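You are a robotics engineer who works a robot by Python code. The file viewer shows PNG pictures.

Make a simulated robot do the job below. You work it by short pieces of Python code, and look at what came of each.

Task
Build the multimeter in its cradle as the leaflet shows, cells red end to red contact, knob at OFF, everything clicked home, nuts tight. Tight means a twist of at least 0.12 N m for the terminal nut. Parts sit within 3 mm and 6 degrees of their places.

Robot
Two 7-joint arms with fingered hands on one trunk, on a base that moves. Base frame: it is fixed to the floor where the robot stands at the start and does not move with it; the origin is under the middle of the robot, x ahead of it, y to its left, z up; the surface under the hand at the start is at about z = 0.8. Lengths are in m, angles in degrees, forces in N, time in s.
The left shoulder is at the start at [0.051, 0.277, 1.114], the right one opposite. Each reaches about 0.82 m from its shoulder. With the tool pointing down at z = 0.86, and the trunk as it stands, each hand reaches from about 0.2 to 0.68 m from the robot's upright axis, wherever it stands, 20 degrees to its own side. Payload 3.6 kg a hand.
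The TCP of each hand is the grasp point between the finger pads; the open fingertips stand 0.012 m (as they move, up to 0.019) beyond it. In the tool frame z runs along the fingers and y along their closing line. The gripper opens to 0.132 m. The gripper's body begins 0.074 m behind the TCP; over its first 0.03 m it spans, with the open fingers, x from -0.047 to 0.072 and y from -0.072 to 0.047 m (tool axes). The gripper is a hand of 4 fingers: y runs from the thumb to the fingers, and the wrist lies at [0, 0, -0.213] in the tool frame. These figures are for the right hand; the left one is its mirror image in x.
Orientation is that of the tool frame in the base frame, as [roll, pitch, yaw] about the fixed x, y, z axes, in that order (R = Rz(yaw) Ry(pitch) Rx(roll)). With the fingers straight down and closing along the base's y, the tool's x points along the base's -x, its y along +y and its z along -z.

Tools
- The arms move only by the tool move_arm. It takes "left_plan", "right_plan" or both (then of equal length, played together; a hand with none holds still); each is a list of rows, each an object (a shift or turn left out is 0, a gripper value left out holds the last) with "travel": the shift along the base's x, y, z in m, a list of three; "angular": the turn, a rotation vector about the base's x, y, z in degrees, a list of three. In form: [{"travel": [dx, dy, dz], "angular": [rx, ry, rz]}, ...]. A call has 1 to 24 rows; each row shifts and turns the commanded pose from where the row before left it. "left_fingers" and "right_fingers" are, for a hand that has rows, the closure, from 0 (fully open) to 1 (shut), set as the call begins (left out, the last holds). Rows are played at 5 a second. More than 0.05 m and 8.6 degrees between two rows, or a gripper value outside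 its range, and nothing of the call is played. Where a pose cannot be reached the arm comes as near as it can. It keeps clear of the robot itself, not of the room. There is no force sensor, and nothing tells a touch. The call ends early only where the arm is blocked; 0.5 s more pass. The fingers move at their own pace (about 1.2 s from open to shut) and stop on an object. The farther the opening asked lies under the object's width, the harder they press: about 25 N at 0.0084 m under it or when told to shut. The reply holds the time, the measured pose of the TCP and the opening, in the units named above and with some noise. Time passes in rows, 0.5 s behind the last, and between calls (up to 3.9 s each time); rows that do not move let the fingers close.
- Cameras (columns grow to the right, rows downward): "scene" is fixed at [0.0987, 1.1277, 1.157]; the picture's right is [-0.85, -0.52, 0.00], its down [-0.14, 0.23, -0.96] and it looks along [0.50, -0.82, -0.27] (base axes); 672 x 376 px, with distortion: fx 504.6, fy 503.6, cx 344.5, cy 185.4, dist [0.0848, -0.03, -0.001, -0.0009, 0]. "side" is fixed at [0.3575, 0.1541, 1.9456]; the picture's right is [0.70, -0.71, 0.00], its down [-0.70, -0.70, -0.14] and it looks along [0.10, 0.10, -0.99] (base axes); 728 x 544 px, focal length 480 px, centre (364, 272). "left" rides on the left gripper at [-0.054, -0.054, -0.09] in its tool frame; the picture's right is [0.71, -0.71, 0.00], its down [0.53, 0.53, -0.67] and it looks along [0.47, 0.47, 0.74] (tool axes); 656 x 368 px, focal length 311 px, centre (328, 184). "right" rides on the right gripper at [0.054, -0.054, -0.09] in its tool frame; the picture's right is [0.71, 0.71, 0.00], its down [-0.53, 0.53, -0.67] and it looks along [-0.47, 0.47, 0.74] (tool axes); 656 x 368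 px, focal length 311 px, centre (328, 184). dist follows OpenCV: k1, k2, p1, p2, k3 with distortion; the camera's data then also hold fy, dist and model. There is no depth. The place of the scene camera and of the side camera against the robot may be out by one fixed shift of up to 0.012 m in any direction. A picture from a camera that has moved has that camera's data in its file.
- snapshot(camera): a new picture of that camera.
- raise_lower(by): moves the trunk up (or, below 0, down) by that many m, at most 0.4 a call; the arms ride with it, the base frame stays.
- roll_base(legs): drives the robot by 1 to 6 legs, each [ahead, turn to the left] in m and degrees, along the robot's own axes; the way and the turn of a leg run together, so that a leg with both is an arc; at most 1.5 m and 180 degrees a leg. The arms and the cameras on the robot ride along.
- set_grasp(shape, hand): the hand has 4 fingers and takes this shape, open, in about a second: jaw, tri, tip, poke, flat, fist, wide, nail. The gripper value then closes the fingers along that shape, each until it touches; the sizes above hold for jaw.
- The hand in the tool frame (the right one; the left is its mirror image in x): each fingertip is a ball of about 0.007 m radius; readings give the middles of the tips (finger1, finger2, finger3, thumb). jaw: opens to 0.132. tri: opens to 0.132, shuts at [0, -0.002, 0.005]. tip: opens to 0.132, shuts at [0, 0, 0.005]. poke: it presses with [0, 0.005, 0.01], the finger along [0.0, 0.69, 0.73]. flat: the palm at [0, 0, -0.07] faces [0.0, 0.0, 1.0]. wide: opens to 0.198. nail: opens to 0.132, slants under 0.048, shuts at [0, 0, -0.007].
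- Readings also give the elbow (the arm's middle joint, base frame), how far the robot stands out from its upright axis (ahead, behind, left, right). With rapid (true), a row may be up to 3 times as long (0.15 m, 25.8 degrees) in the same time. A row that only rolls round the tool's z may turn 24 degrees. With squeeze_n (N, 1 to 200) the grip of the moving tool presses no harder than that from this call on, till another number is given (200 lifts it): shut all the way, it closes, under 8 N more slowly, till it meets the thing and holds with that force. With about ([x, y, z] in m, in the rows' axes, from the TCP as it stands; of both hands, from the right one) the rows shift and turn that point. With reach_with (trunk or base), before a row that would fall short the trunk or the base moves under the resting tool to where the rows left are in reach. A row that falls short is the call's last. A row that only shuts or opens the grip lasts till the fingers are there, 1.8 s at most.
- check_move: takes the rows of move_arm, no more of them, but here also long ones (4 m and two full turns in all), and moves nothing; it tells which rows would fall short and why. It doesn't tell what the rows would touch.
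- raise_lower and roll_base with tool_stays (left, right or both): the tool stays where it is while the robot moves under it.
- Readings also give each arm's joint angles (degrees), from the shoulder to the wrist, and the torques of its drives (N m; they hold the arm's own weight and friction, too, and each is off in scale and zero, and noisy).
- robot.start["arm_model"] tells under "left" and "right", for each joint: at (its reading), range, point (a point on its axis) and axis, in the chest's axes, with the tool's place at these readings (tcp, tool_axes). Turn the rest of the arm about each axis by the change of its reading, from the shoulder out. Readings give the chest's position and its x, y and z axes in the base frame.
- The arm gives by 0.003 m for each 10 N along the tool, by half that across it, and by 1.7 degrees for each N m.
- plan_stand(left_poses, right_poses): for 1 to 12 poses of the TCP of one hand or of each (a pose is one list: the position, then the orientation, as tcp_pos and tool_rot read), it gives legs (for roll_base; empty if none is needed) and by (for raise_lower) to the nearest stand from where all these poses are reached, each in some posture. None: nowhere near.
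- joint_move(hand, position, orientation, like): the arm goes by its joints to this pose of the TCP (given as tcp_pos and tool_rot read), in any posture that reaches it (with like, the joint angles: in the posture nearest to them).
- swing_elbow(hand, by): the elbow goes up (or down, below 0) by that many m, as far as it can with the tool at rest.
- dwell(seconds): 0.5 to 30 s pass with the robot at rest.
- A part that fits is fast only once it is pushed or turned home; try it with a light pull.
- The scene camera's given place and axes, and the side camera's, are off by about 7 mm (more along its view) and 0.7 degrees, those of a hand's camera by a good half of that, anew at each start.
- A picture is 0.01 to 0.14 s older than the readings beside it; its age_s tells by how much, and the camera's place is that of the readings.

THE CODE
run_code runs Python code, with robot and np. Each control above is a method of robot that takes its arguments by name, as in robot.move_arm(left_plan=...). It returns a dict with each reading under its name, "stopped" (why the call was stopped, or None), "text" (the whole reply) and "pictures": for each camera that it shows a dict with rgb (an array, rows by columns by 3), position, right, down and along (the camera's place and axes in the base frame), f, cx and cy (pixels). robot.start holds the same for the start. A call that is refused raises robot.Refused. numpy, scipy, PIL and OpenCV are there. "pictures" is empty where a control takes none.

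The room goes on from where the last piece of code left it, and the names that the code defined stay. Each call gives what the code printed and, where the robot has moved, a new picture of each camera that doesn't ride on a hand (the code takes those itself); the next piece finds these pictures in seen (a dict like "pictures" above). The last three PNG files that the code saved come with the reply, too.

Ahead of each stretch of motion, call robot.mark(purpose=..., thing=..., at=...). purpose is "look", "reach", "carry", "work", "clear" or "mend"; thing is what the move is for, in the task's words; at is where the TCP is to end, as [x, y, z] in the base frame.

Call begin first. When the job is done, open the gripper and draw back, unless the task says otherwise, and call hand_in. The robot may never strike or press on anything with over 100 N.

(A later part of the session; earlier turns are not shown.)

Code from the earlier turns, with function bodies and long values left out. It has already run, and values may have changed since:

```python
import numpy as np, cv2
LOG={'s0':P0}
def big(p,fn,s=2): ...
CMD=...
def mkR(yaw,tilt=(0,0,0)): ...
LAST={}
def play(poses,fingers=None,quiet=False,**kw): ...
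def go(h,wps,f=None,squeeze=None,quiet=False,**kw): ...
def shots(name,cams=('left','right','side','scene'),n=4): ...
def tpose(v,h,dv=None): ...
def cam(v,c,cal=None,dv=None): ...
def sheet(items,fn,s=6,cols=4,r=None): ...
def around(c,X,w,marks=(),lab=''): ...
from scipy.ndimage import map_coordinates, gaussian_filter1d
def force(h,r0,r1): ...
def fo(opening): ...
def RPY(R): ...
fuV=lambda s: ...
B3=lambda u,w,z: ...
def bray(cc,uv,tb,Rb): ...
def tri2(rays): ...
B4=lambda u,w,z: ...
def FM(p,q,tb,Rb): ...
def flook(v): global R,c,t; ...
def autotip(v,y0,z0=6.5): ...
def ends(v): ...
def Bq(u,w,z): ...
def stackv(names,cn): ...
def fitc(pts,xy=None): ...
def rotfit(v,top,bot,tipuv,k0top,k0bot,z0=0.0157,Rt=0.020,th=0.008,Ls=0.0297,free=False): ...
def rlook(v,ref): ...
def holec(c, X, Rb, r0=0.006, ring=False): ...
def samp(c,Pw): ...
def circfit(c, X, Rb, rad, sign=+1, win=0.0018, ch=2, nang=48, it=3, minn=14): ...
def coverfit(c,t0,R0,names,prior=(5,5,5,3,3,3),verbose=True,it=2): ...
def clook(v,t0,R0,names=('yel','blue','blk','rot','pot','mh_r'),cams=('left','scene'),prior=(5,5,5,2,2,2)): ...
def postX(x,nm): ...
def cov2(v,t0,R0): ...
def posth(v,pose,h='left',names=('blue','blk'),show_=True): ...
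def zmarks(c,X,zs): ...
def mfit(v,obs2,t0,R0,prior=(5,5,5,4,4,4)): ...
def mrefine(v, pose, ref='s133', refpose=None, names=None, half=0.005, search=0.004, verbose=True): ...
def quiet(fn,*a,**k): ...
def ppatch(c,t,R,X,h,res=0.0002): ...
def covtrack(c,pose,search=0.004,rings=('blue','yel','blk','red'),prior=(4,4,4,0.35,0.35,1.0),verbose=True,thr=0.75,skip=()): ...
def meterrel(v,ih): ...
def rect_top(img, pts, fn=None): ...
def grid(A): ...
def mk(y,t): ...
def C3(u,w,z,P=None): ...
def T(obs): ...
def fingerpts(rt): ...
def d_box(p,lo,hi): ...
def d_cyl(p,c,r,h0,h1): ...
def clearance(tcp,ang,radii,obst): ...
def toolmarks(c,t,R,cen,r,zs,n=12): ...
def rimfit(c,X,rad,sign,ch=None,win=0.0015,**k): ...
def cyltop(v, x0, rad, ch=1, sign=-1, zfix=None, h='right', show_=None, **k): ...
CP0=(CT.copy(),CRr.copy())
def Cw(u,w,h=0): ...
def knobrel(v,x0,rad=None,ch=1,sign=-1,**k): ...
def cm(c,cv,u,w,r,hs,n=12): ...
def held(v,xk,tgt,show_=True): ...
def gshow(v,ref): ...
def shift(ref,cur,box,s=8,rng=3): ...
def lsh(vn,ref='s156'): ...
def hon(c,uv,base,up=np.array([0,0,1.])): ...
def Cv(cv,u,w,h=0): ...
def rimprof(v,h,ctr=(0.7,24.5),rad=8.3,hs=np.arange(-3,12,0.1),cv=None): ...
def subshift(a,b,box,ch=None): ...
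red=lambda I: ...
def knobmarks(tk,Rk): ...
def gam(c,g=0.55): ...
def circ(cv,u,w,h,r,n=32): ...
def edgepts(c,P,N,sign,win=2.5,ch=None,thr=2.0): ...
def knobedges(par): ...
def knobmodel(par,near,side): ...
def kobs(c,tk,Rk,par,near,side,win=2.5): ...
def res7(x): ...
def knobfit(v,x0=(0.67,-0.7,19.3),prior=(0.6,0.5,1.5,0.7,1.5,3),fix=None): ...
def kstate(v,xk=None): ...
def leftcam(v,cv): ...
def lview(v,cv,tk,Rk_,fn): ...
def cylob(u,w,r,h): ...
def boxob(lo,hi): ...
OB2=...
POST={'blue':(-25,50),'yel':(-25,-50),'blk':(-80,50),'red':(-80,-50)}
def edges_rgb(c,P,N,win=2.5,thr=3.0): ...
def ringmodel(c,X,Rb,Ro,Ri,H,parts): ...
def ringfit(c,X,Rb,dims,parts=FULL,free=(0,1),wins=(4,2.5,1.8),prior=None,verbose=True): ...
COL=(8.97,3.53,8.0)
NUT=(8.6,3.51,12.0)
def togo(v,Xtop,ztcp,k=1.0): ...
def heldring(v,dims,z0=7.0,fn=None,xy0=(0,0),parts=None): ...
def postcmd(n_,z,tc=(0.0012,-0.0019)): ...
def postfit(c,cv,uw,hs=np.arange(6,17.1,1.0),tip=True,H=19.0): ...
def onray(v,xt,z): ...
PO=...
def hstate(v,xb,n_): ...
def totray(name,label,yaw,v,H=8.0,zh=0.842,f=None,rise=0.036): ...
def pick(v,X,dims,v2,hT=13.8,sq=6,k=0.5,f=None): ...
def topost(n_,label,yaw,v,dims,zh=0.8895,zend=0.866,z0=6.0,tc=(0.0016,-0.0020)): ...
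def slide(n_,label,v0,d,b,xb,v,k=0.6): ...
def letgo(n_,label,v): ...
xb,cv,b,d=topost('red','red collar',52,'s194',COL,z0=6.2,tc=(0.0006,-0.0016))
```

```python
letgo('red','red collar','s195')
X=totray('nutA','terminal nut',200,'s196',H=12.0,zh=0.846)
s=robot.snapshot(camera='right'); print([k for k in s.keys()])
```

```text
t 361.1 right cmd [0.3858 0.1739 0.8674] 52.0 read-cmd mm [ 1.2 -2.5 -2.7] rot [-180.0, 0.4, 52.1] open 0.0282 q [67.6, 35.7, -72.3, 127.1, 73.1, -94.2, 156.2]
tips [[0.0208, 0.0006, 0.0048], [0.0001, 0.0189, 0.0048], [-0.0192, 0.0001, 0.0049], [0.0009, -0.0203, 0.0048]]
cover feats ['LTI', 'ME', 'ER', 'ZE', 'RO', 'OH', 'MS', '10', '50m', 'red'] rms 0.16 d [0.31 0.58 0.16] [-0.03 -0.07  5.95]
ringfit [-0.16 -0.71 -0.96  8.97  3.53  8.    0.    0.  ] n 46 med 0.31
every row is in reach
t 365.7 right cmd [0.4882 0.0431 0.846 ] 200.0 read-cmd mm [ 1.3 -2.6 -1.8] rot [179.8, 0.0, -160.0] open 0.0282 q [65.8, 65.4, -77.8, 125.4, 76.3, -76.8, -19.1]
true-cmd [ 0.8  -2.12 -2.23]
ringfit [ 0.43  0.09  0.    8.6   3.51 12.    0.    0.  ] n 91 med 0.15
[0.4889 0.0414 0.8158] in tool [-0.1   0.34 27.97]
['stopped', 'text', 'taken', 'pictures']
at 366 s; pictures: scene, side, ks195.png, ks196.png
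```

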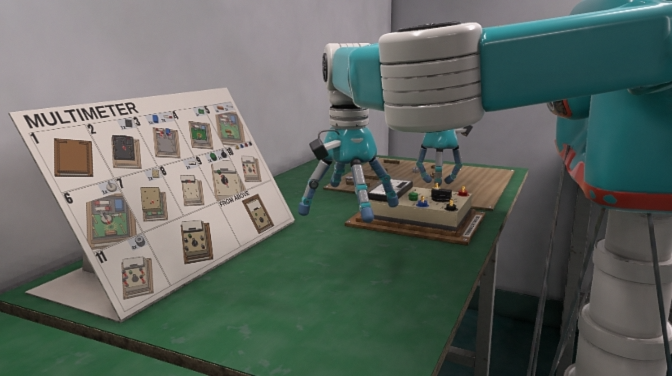

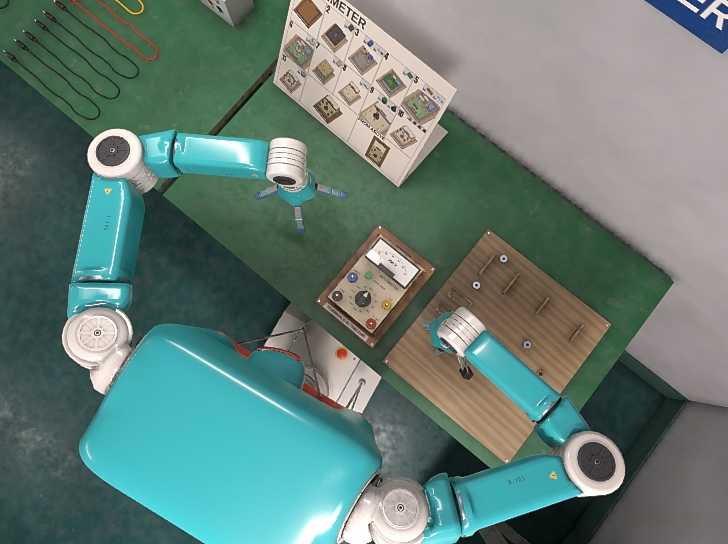

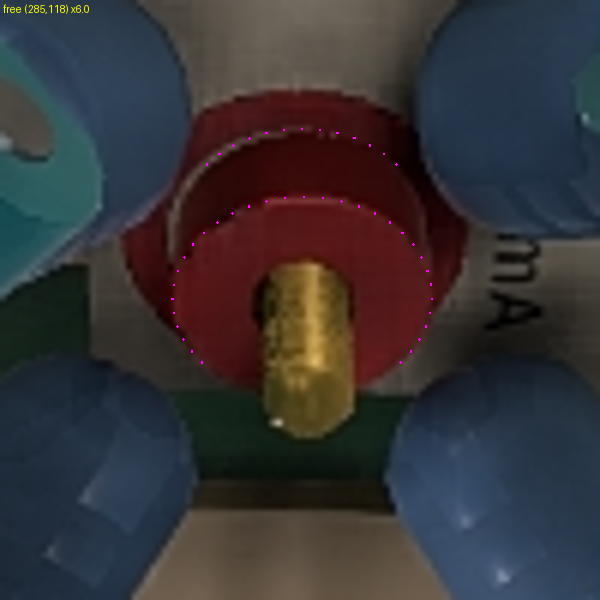

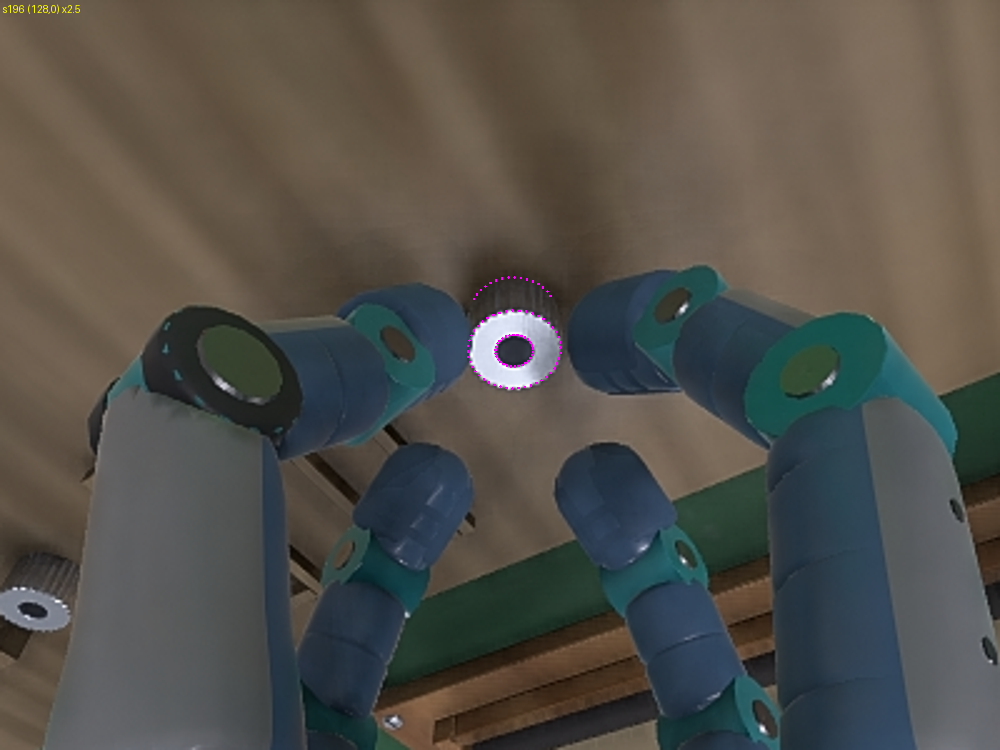

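```python
e,xt=pick('s196',X,NUT,'s197',hT=14.6,k=0.5,sq=9)
```

```text
t 366.8 right cmd [0.4882 0.0433 0.82  ] 200.0 read-cmd mm [ 1.8 -1.4 -1.6] rot [179.8, 0.0, -160.1] open 0.0282 q [63.3, 63.5, -79.4, 123.4, 72.7, -75.1, -19.1]
(np.float64(1.8), array([1.1, 0.8, 0.5]))
ringfit [ 0.59  0.56  0.    8.6   3.51 12.    0.    0.  ] n 91 med 0.17
before closing: top in tool [-0.07 -0.11  3.11]
t 367.5 right cmd [0.4882 0.0433 0.82  ] 200.0 read-cmd mm [ 1.5 -1.4 -1.3] rot [179.8, 0.0, -160.1] open 0.0158 q [63.3, 63.5, -79.3, 123.5, 72.8, -75.2, -19.0]
tips [[0.0151, -0.0003, 0.0047], [0.0, 0.0148, 0.0047], [-0.0142, -0.0002, 0.0054], [-0.0003, -0.0139, 0.0045]]
ringfit [-0.27 -0.89 -0.56  8.6   3.51 12.   -0.02 -0.31] n 75 med 0.15
s197 top in tool [-0.27  0.89  3.17] tilt [-0.  -0.3]
at 367 s; pictures: scene, side, ks197.png
```

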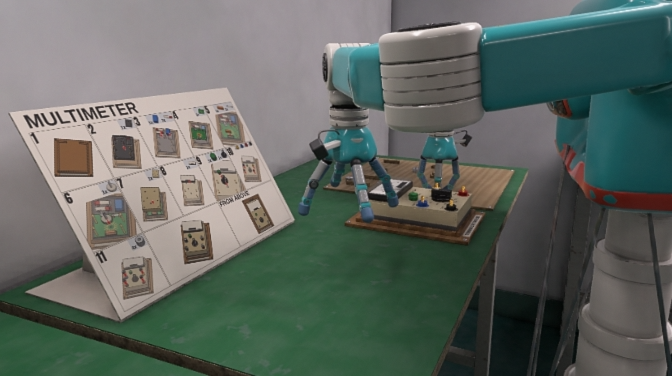

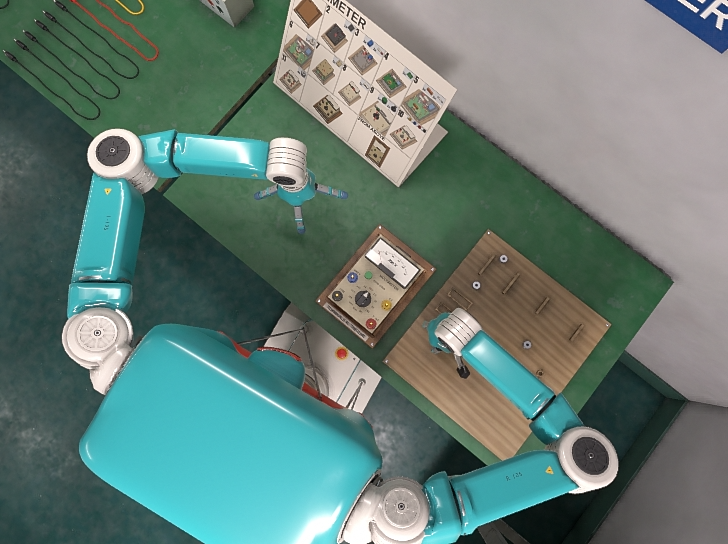

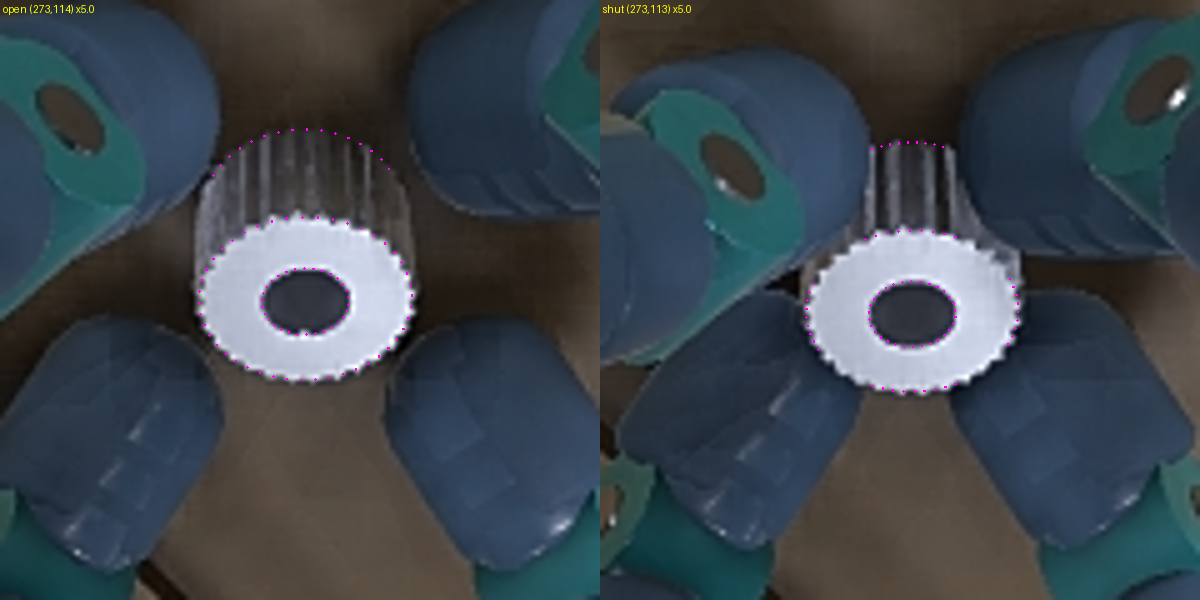

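```python
xb,cv,b,d=topost('yel','terminal nut',358,'s198',NUT,z0=2.4,tc=(0.0010,-0.0017),zend=0.874,zh=0.890)
print(LAST['r']["right joints allow a turn about the tool's z of"])
```

```text
every row is in reach 25
t 373.2 right cmd [0.4409 0.1787 0.89  ] 358.0 read-cmd mm [ 0.5 -1.2 -1.5] rot [-179.8, 0.1, -2.1] open 0.0169 q [81.7, 42.1, -81.3, 119.5, 83.1, -80.8, -157.8]
[[0.0131, 0.0003, 0.0036], [0.0012, 0.0131, 0.0044], [-0.013, 0.0, 0.0044], [0.0001, -0.0119, 0.0041]]
ringfit [ 0.03 -0.53  2.1   8.6   3.51 12.    1.82 -0.86] n 74 med 0.22
s198 top in tool [0.03 0.53 1.3 ] tilt [ 1.8 -0.9]
in hand [-0.61  1.23  2.4 ]
s198 bottom in cover [-25.33 -50.5   23.36] error [-0.73 -0.9 ] TCP h 37.76 cover d [-0.2  0.6  0.2]
[340.0, -10.0]
at 373 s; pictures: scene, side, as198.png, ks198.png
```

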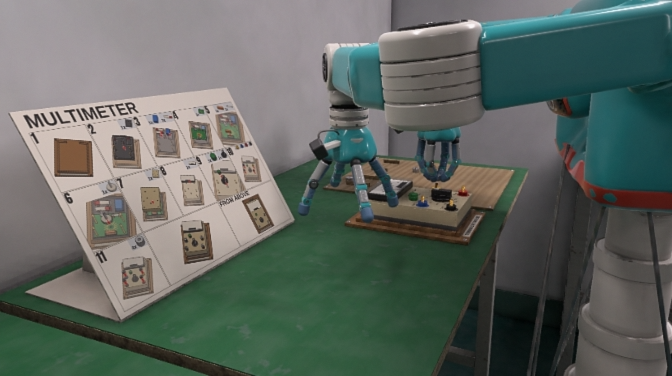

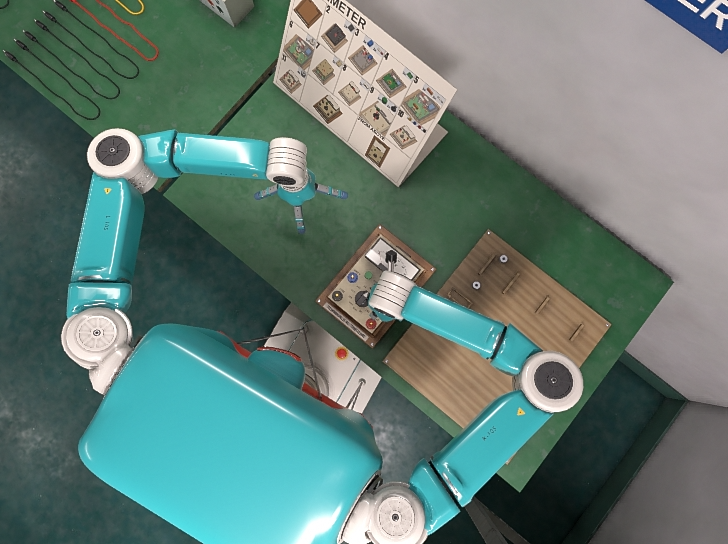

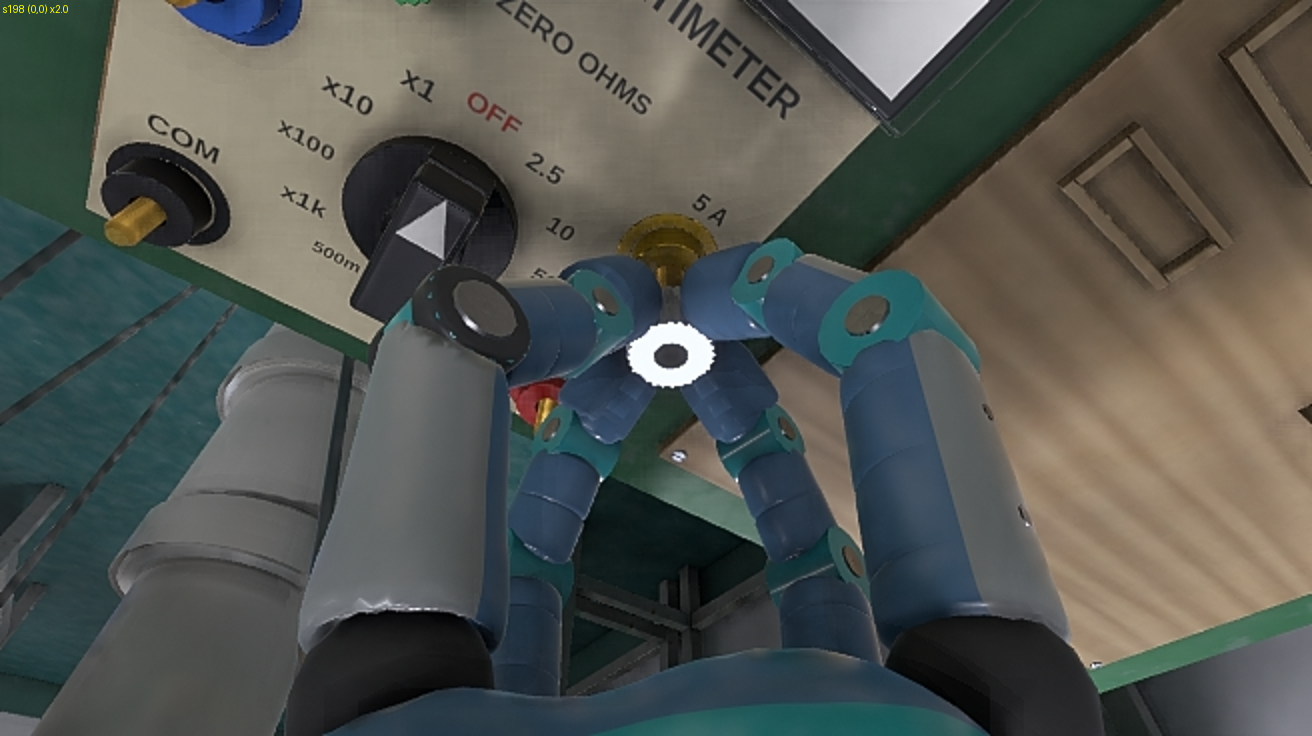

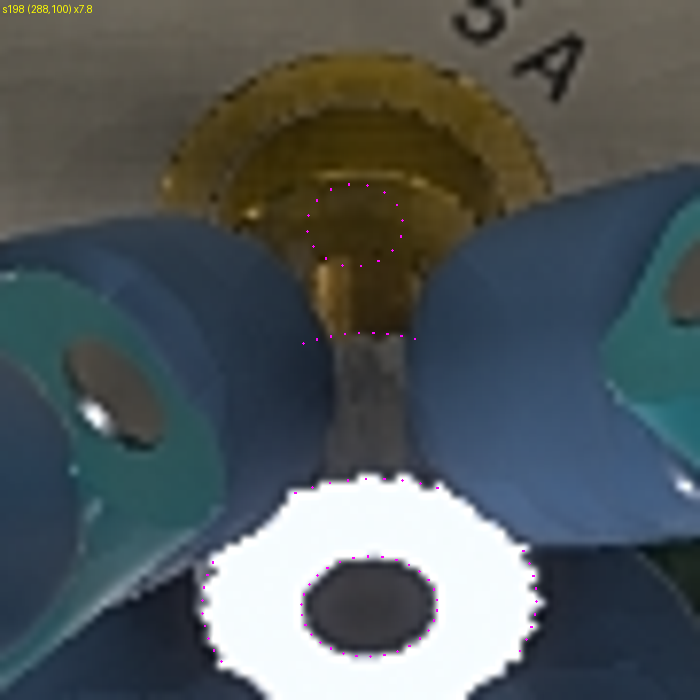

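```python
def nstate(v,n_,z0=1.3):
    c=cam(v,'right'); t,R=tpose(v,'right'); cv=covtrack(c,CP0,verbose=False,rings=())
    Rb=R@np.diag([1,-1,-1.])
    X2,x,P=ringfit(c,t+R@np.array([0,0.4,z0])/1000,Rb,NUT,parts={'bore':np.arange(0,360,12),'top':np.arange(0,360,6),'bot':np.arange(-12,13,4)},free=(0,1,2,6,7),wins=(5,3,2),prior={0:0.4,1:0.4,6:2,7:2},verbose=False)
    top=cv[1].T@(X2-cv[0])*1000; hT=(cv[1].T@(t-cv[0])*1000)
    # height of the top if it lies on the post's axis
    cp_=cv[1].T@(c['position']-cv[0])*1000; dr=top-cp_; s=((PO[n_]-cp_[:2])@dr[:2])/(dr[:2]@dr[:2]); onax=cp_+s*dr
    print(v,'yaw',round(CMD['right'][2]),'nut top in tool',np.round(R.T@(X2-t)*1000,2),'tilt',np.round(x[6:],1),'| in cover',np.round(top-np.r_[PO[n_],0],2),'on axis h',round(onax[2],2),'| TCP',np.round(hT-np.r_[PO[n_],0],2),'| cover',np.round((cv[0]-CP0[0])*1000,1),RPY(cv[1]))
    return dict(c=c,cv=cv,X=X2,P=P,top=top,hT=hT,h=onax[2])
s0=nstate('s198','yel')
r0=LAST['r']; pN=CMD['right'][0]+[0,0.0004,0]
r=go('right',[(pN+[0,0,-0.009],358)],v=0.003); print(force('right',r0,r)[:2])
shots('s199',['right']); s1=nstate('s199','yel')
sheet([around(s['c'],s['X'],50,[s['P']],'') for s in (s0,s1)],'k199.png',r=600,cols=2)
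```

```text
s198 yaw 358 nut top in tool [-0.29  0.87  1.85] tilt [ 2.  -1.1] | in cover [-0.34 -0.68 35.84] on axis h 36.65 | TCP [ 0.07  0.13 37.69] | cover [-0.2  0.6  0.3] [ 0.06 -0.06  5.95]
t 374.4 right cmd [0.4409 0.1791 0.881 ] 358.0 read-cmd mm [ 1.8 -2.2 -1.5] rot [-179.8, 0.1, -2.1] open 0.0157 q [80.8, 41.6, -82.1, 119.1, 81.8, -80.3, -157.8]
(np.float64(0.1), array([-0.4,  2.1, -1. ]))
s199 yaw 358 nut top in tool [-0.27  0.87  2.18] tilt [ 0.5 -0.1] | in cover [-0.55 -0.73 26.03] on axis h 27.06 | TCP [-0.16  0.08 28.21] | cover [ 0.5 -0.   0.6] [-0.   -0.13  5.93]
at 374 s; pictures: scene, side, k199.png
```

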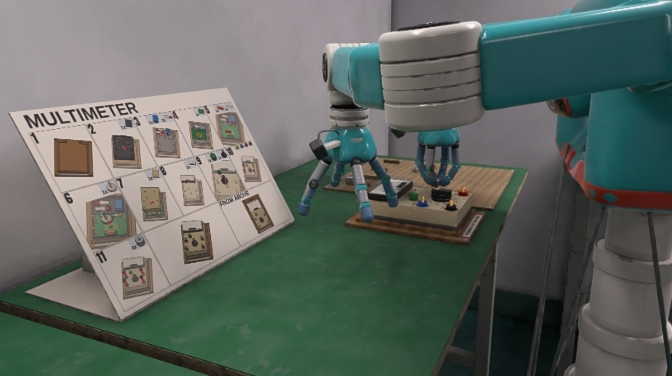

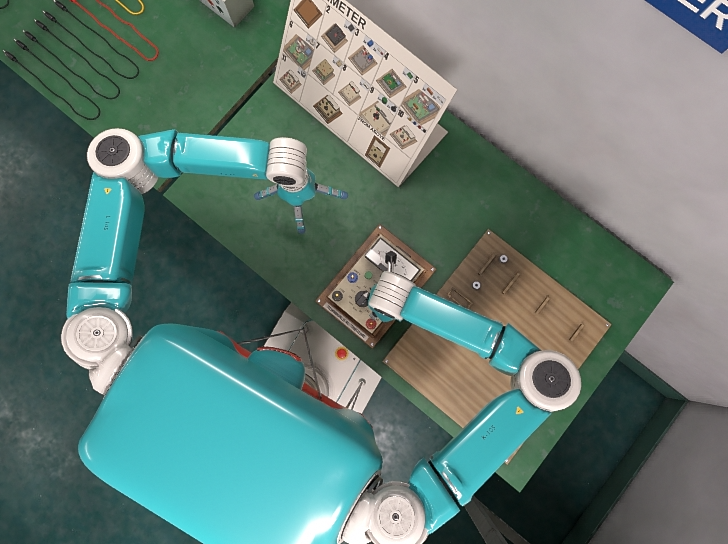

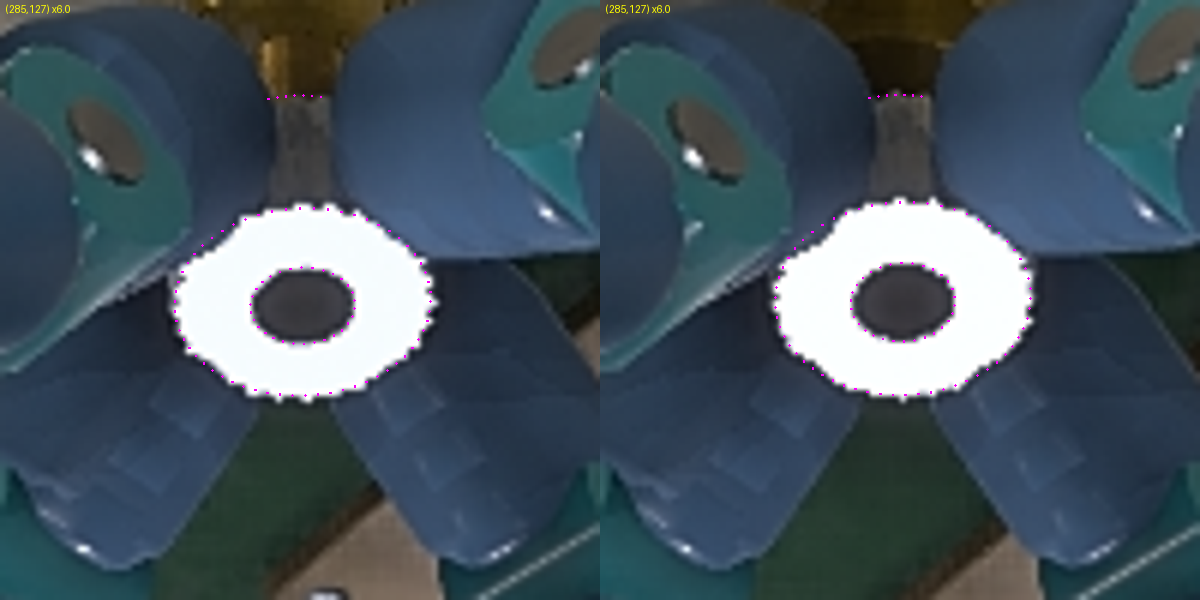

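```python
r=go('right',[(pN+[0,0,-0.012],358)],n=2); print(force('right',r0,r)[:2])
shots('s200',['right']); s2=nstate('s200','yel')
sheet([around(s['c'],s['X'],50,[s['P']],'') for s in (s1,s2)],'k200.png',r=600,cols=2)
```

```text
t 375.3 right cmd [0.4409 0.1791 0.878 ] 358.0 read-cmd mm [ 2.4 -3.5 -1.9] rot [-179.9, 0.1, -2.1] open 0.0156 q [80.6, 41.5, -82.3, 119.0, 81.4, -80.2, -157.7]
(np.float64(-1.5), array([ 0.7, -1.4, -1. ]))
s200 yaw 358 nut top in tool [-0.33  1.01  2.46] tilt [ 0.6 -0.6] | in cover [-0.38 -0.85 22.88] on axis h 23.85 | TCP [ 0.1   0.09 25.34] | cover [0.4 0.4 0.1] [-0.03 -0.09  5.91]
at 375 s; pictures: scene, side, k200.png
```

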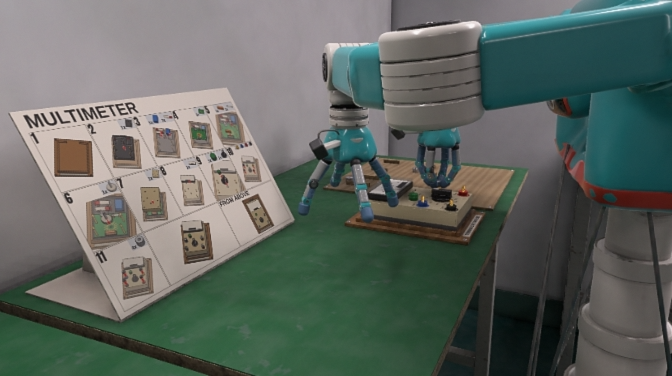

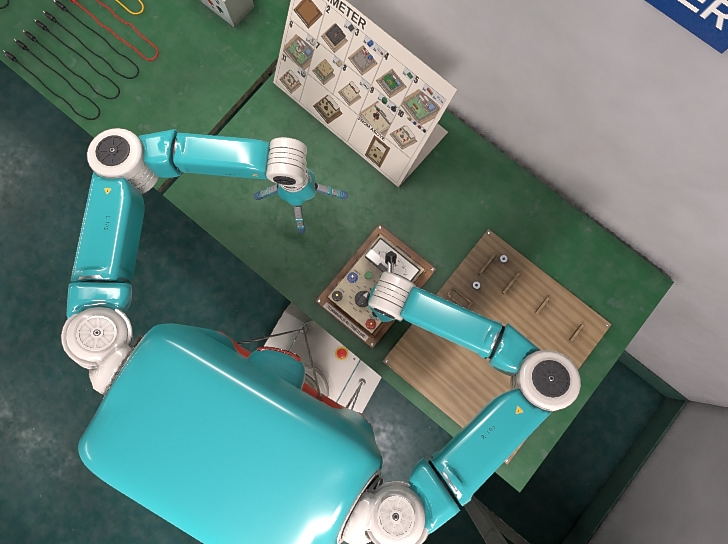

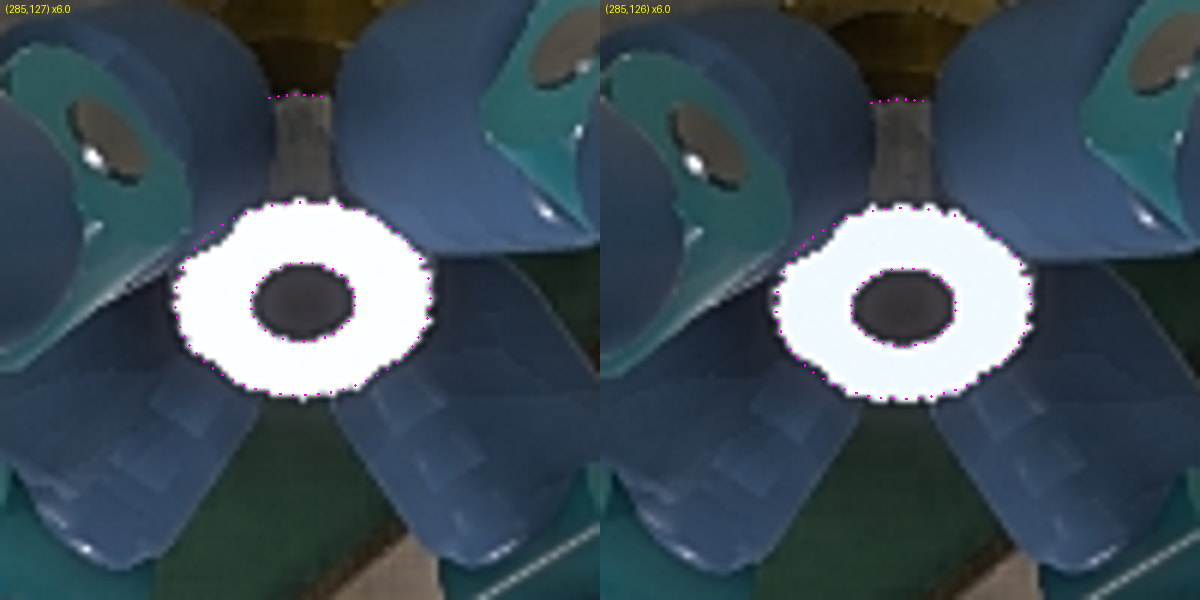

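```python
r=go('right',[(pN+[0,0,-0.0152],358)],n=2); print(force('right',r0,r)[:2])
shots('s201',['right']); s3=nstate('s201','yel')
sheet([around(s['c'],s['X'],50,[s['P']],'') for s in (s2,s3)],'k201.png',r=600,cols=2)
```

```text
t 376.2 right cmd [0.4409 0.1791 0.8748] 358.0 read-cmd mm [ 2.6 -1.9 -0.5] rot [-179.8, 0.0, -2.1] open 0.0156 q [80.5, 41.5, -82.4, 119.0, 81.2, -80.0, -157.8]
(np.float64(3.8), array([ 0. , -0.3,  4. ]))
s201 yaw 358 nut top in tool [-0.21  0.78  1.66] tilt [-0.1 -0.3] | in cover [-0.18 -0.66 23.16] on axis h 23.81 | TCP [ 0.14  0.07 24.82] | cover [ 0.5  1.2 -0.5] [-0.02 -0.11  5.89]
at 376 s; pictures: scene, side, k201.png
```

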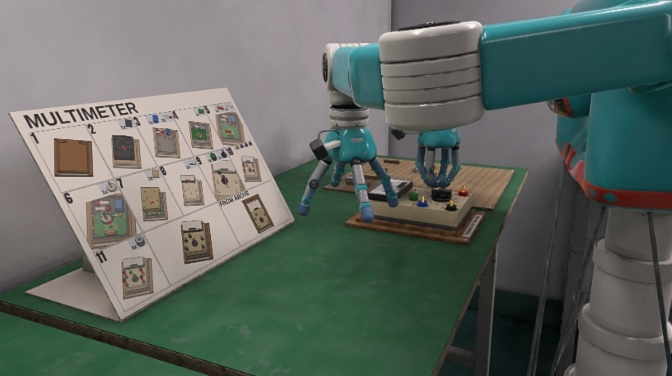

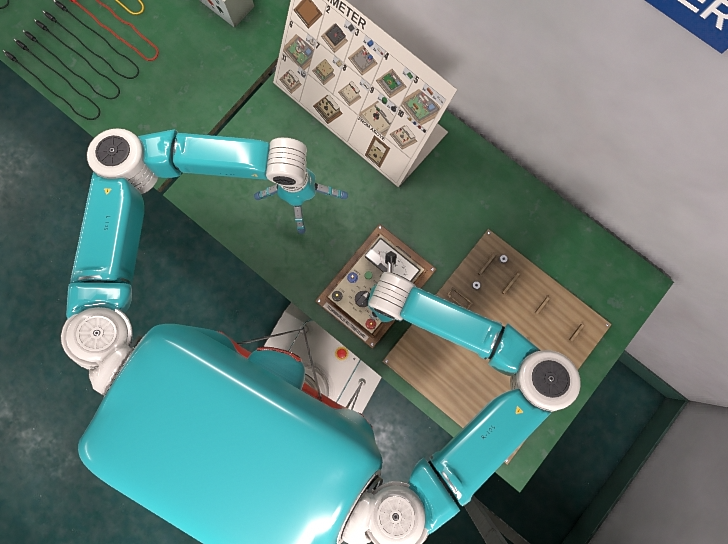

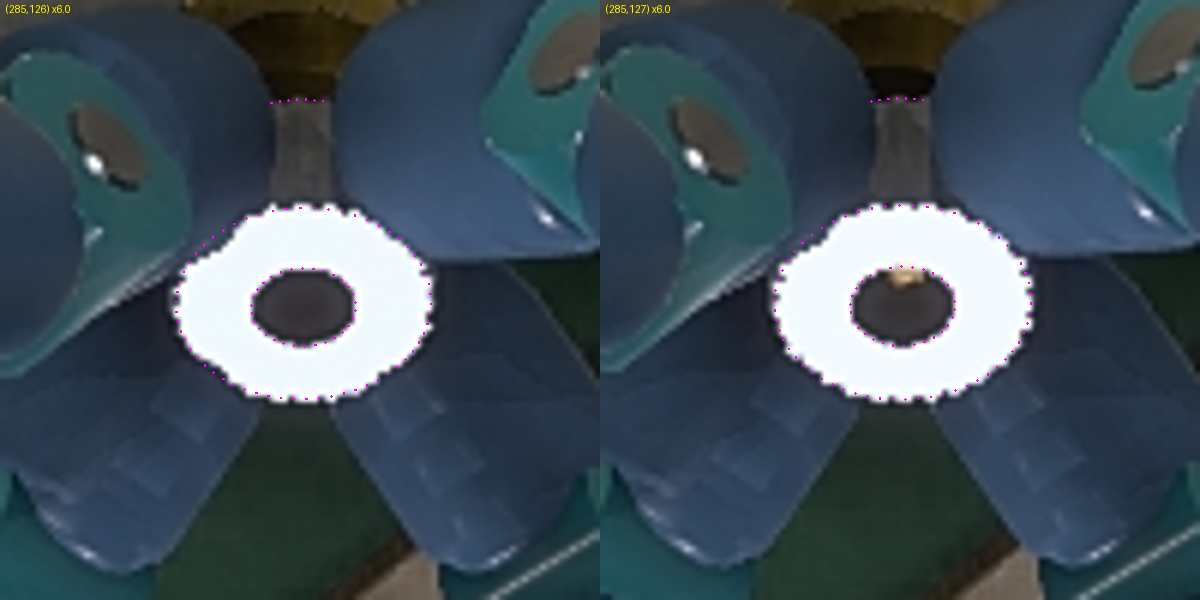

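```python
def roll(dyaw,f=None,sq=None,w=23.5,quiet=False,ease=True):
    p,R,y=CMD['right']; n=int(np.ceil(abs(dyaw)/w)); wt=np.ones(n)
    if ease and n>=4:
        n+=1; wt=np.ones(n); wt[0]=wt[-1]=0.5
    ys=y+dyaw*np.cumsum(wt)/wt.sum()
    ex={} if sq is None else {'squeeze_n':sq}
    return play({'right':[(p,mkR(a),a) for a in ys]},None if f is None else {'right':f},quiet,**ex)
robot.mark(purpose='work',thing='terminal nut',at=list(CMD['right'][0]))
r=roll(-135); print(force('right',r0,r)[:2],'j7 torque',r['right_joint torques'][6],r['right_fingertips'])
shots('s202',['right']); s4=nstate('s202','yel')
sheet([around(s['c'],s['X'],50,[s['P']],'') for s in (s3,s4)],'k202.png',r=600,cols=2); big(s4['c'],'a202.png',2)
```

```text
t 378.1 right cmd [0.4409 0.1791 0.8748] 223.0 read-cmd mm [ 2.7 -2.3 -1. ] rot [-179.9, 0.3, -137.0] open 0.0156 q [73.1, 39.8, -74.7, 118.8, 77.3, -87.8, -24.2]
(np.float64(4.2), array([ 1.9, -4. ,  5.7])) j7 torque 0.0 [[0.0131, 0.0003, 0.0036], [0.0012, 0.0131, 0.0044], [-0.013, 0.0, 0.0044], [0.0001, -0.0119, 0.0041]]
s202 yaw 223 nut top in tool [-0.19  0.6   1.7 ] tilt [ 0.3 -0.8] | in cover [ 0.29  0.52 22.25] on axis h 22.88 | TCP [ 0.48 -0.08 23.95] | cover [ 0.8  0.  -0. ] [-0.05 -0.02  5.73]
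at 378 s; pictures: scene, side, k202.png, a202.png
```

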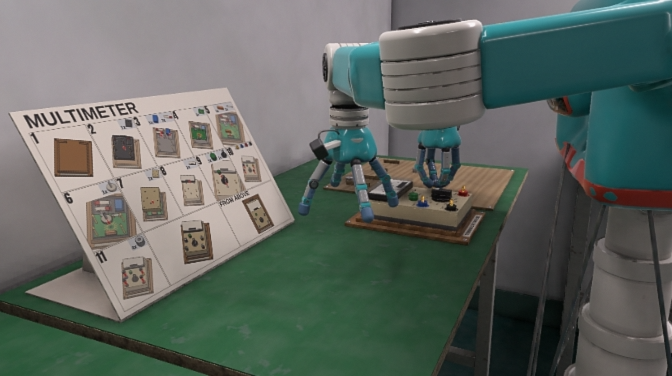

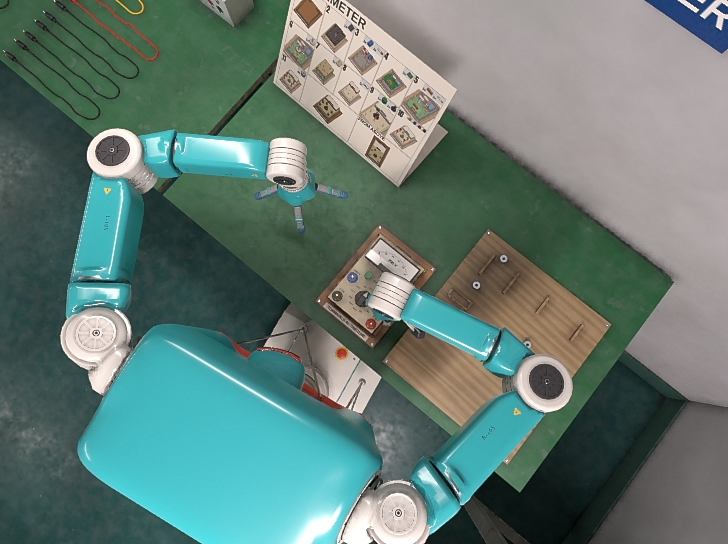

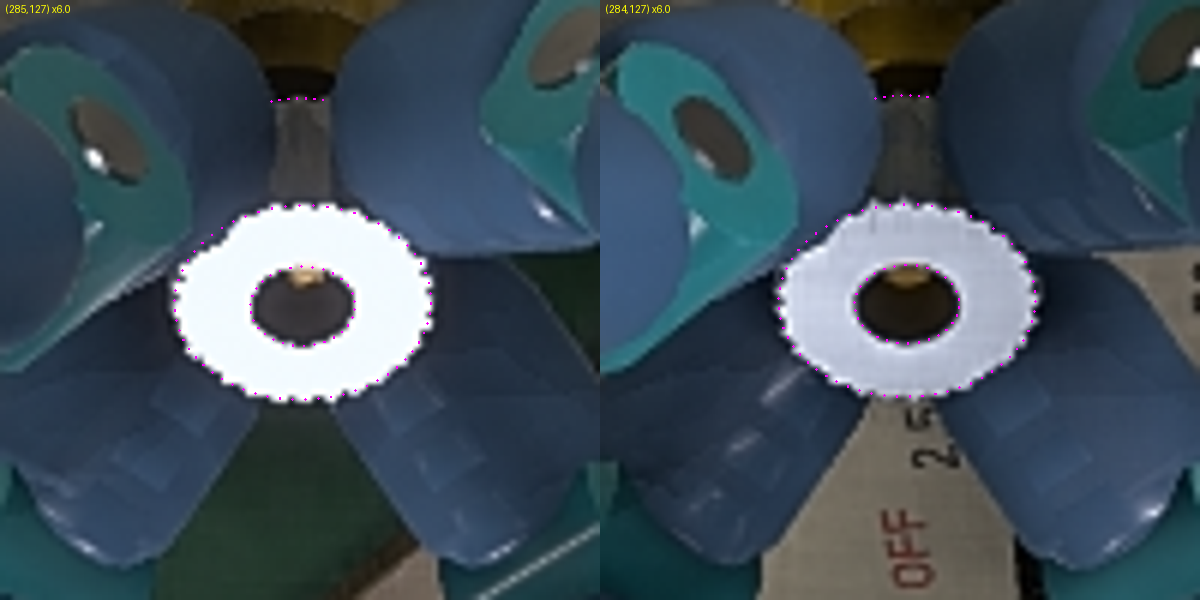

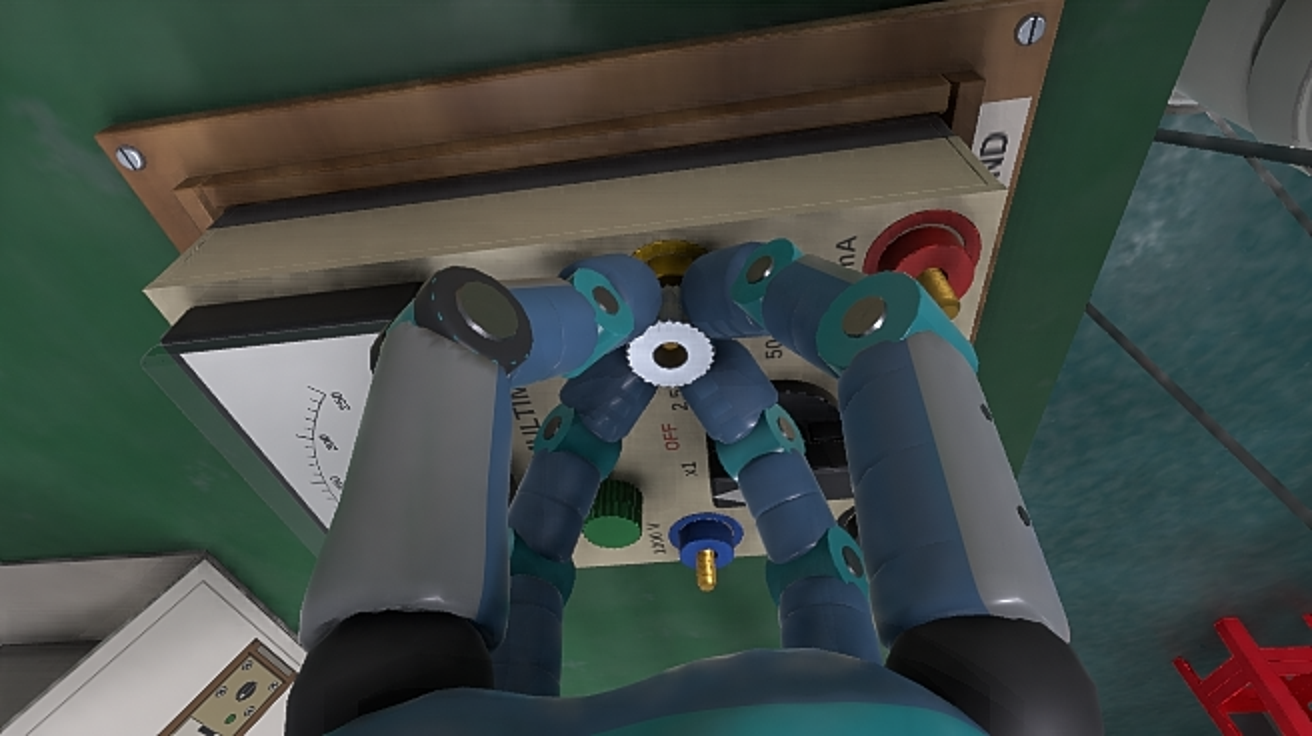

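```python
r=roll(-188); print(force('right',r0,r)[:2],'j7 torque',r['right_joint torques'][6],r["right joints allow a turn about the tool's z of"])
shots('s203',['right']); s5=nstate('s203','yel')
sheet([around(s['c'],s['X'],30,[s['P']],'') for s in (s3,s4,s5)],'k203.png',r=550,cols=3)
```

```text
t 380.4 right cmd [0.4409 0.1791 0.8748] 35.0 read-cmd mm [ 0.1 -1.8 -1.5] rot [-179.8, 0.0, 34.8] open 0.0159 q [62.1, 35.4, -62.4, 118.3, 71.6, -99.8, 160.4]
(np.float64(5.8), array([ 3.1, -0.7,  4.9])) j7 torque 0.07 [10.0, -330.0]
s203 yaw 35 nut top in tool [-0.36  1.1   1.76] tilt [ 0.2 -0.4] | in cover [-0.01 -1.18 21.83] on axis h 23.16 | TCP [-0.21 -0.05 23.59] | cover [-0.9  0.8 -0.2] [-0.06 -0.25  5.72]
at 380 s; pictures: scene, side, k203.png
```

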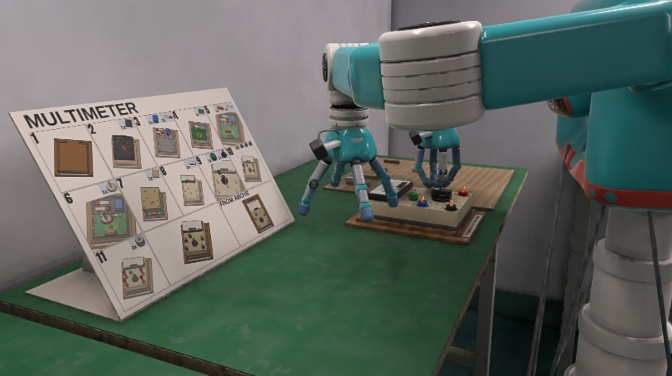

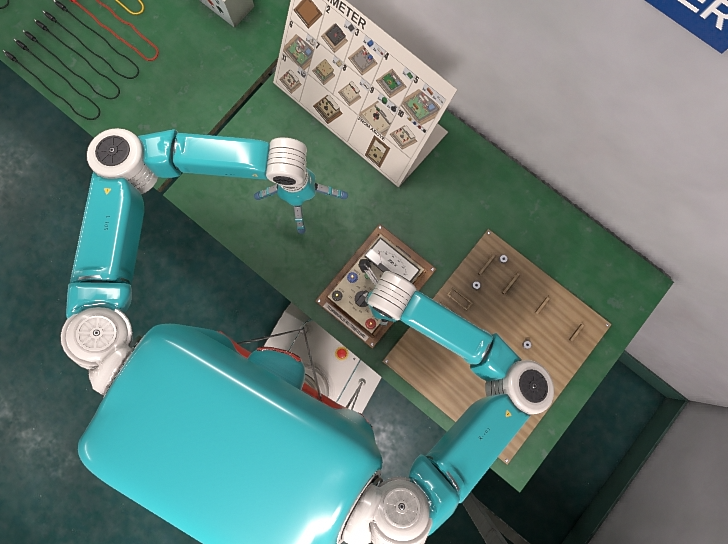

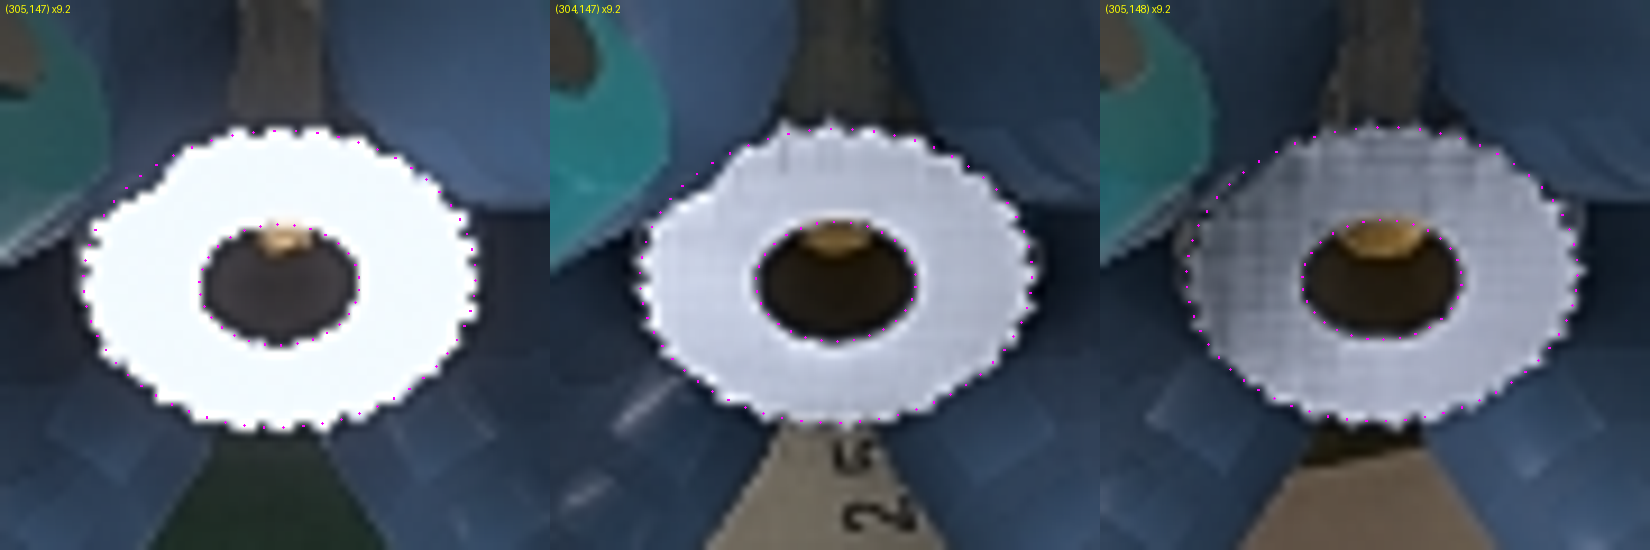

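```python
def rollposes(start,dyaw,w=23.5):
    p,R,y=start; n=int(np.ceil(abs(dyaw)/w)); wt=np.ones(n)
    if n>=4:
        n=int(np.ceil(abs(dyaw)/w+0.8)); wt=np.ones(n); wt[0]=wt[-1]=0.6
    return [(p,mkR(a),a) for a in y+dyaw*np.cumsum(wt)/wt.sum()]
def windback(yaw,op=0.028,dp=(0,0,0)):
    p,R,y=CMD['right']; P0=[(p,R,y)]
    if np.any(dp): P0.append((p+np.array(dp),R,y))
    return play({'right':P0+rollposes(P0[-1],yaw-y)},{'right':fo(op)})
def stroke(yaw,sq=9):
    p,R,y=CMD['right']; r=play({'right':[(p,R,y)]+rollposes((p,R,y),yaw-y)},{'right':1.0},squeeze_n=sq)
    print('  j7 torque',r['right_joint torques'][6],'tips',np.round(np.array(r['right_fingertips'])*1000,1).tolist()); return r
def tipdepth(s):
    """height of the nut's top from how deep the post's tip shows in the bore"""
    c=s['c']; X=s['X']; cv=s['cv']; d=c['position']-X; d[2]=0; d/=np.linalg.norm(d); sd=np.cross([0,0,1],d)
    Ds=np.arange(-1.5,6.0,0.05); P=np.array([[X-d*0.00205+sd*k*0.0003-[0,0,D/1000] for k in (-1,0,1)] for D in Ds])
    val,ok=samp(c,P); g=(val[...,0]-val[...,2]).mean(1); dg=np.gradient(gaussian_filter1d(g,4)); return round(19+Ds[dg.argmax()],2)
print([tipdepth(s) for s in (s3,s4,s5)])
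r=windback(362,dp=(-0.0002,0,0.0006))
shots('s204',['right']); s6=nstate('s204','yel'); print(tipdepth(s6),r['right_fingertips'])
sheet([around(s6['c'],s6['X'],60,[s6['P']],'')],'k204.png',r=700)
```

```text
[np.float64(23.7), np.float64(23.3), np.float64(23.1)]
t 385.2 right cmd [0.4407 0.1791 0.8754] 362.0 read-cmd mm [-0.2 -2.2 -2. ] rot [180.0, 0.2, 2.1] open 0.0273 q [82.3, 41.4, -84.5, 118.8, 82.3, -78.3, -161.8]
s204 yaw 362 nut top in tool [0.63 0.29 1.27] tilt [-0.1 -0. ] | in cover [-0.07 -0.63 22.35] on axis h 22.91 | TCP [-0.68 -0.29 23.62] | cover [-0.6  0.5  0.6] [ 0.04 -0.11  5.76]
22.65 [[0.0212, 0.0004, 0.0052], [0.0004, 0.0197, 0.0057], [-0.0213, 0.0003, 0.0057], [0.0005, -0.0205, 0.0042]]
at 385 s; pictures: scene, side, k204.png
```

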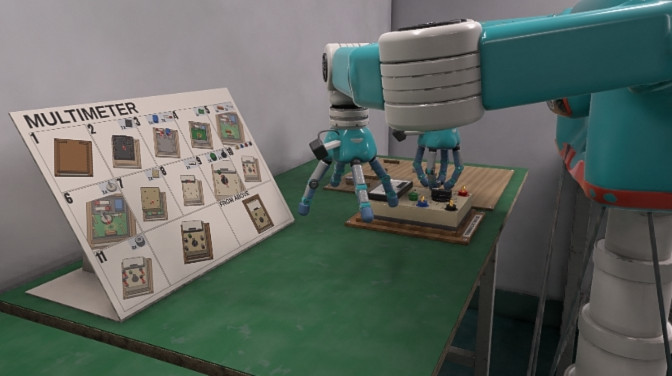

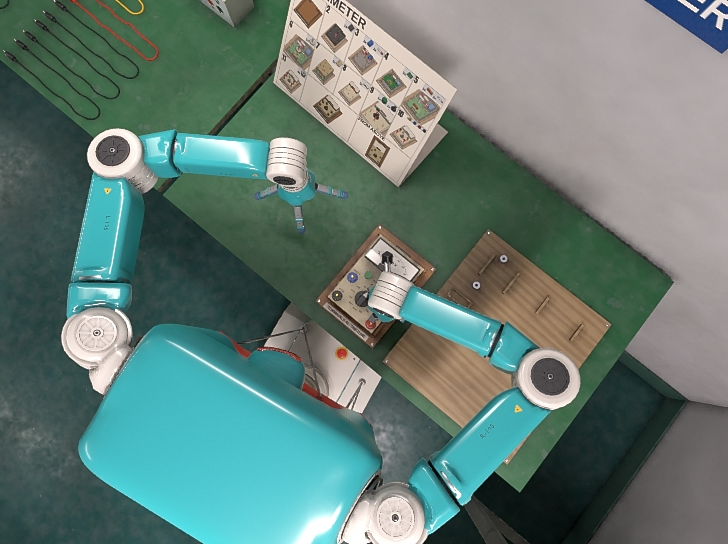

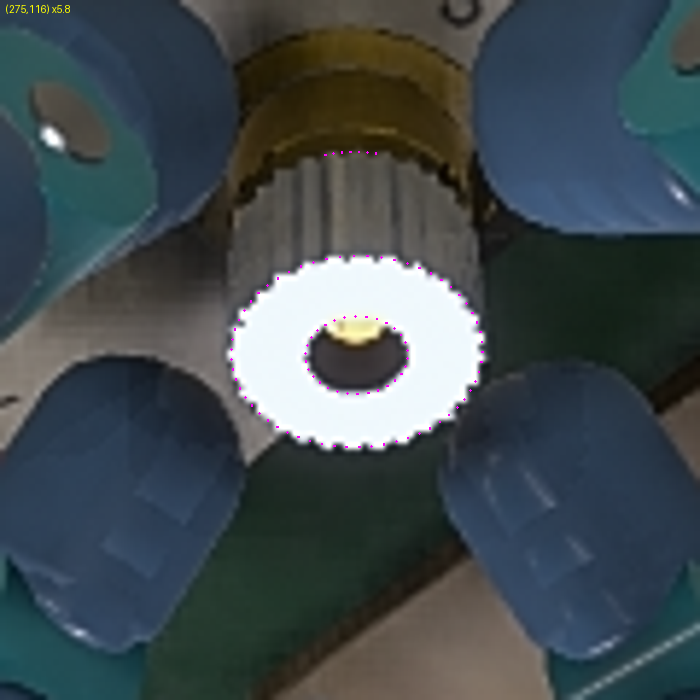

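```python
r=stroke(34)
shots('s205',['right']); s7=nstate('s205','yel'); print(tipdepth(s7))
sheet([around(s['c'],s['X'],40,[s['P']],'') for s in (s5,s7)],'k205.png',r=600,cols=2)
```

```text
t 389.3 right cmd [0.4407 0.1791 0.8754] 34.0 read-cmd mm [ 0.6 -2.2 -3.3] rot [-179.9, 0.1, 33.8] open 0.0116 q [61.6, 35.3, -62.2, 118.3, 71.3, -100.0, 161.3]
  j7 torque 0.04 tips [[13.1, 0.5, 6.2], [-0.2, 12.6, 4.9], [-11.8, -0.4, 6.1], [-0.3, -13.3, 4.4]]
s205 yaw 34 nut top in tool [0.15 0.94 1.32] tilt [ 0.1 -0.1] | in cover [-0.   -1.25 20.86] on axis h 22.27 | TCP [-0.56 -0.5  22.19] | cover [-0.3  0.7 -0.4] [-0.09 -0.19  5.8 ]
22.2
at 389 s; pictures: scene, side, k205.png
```

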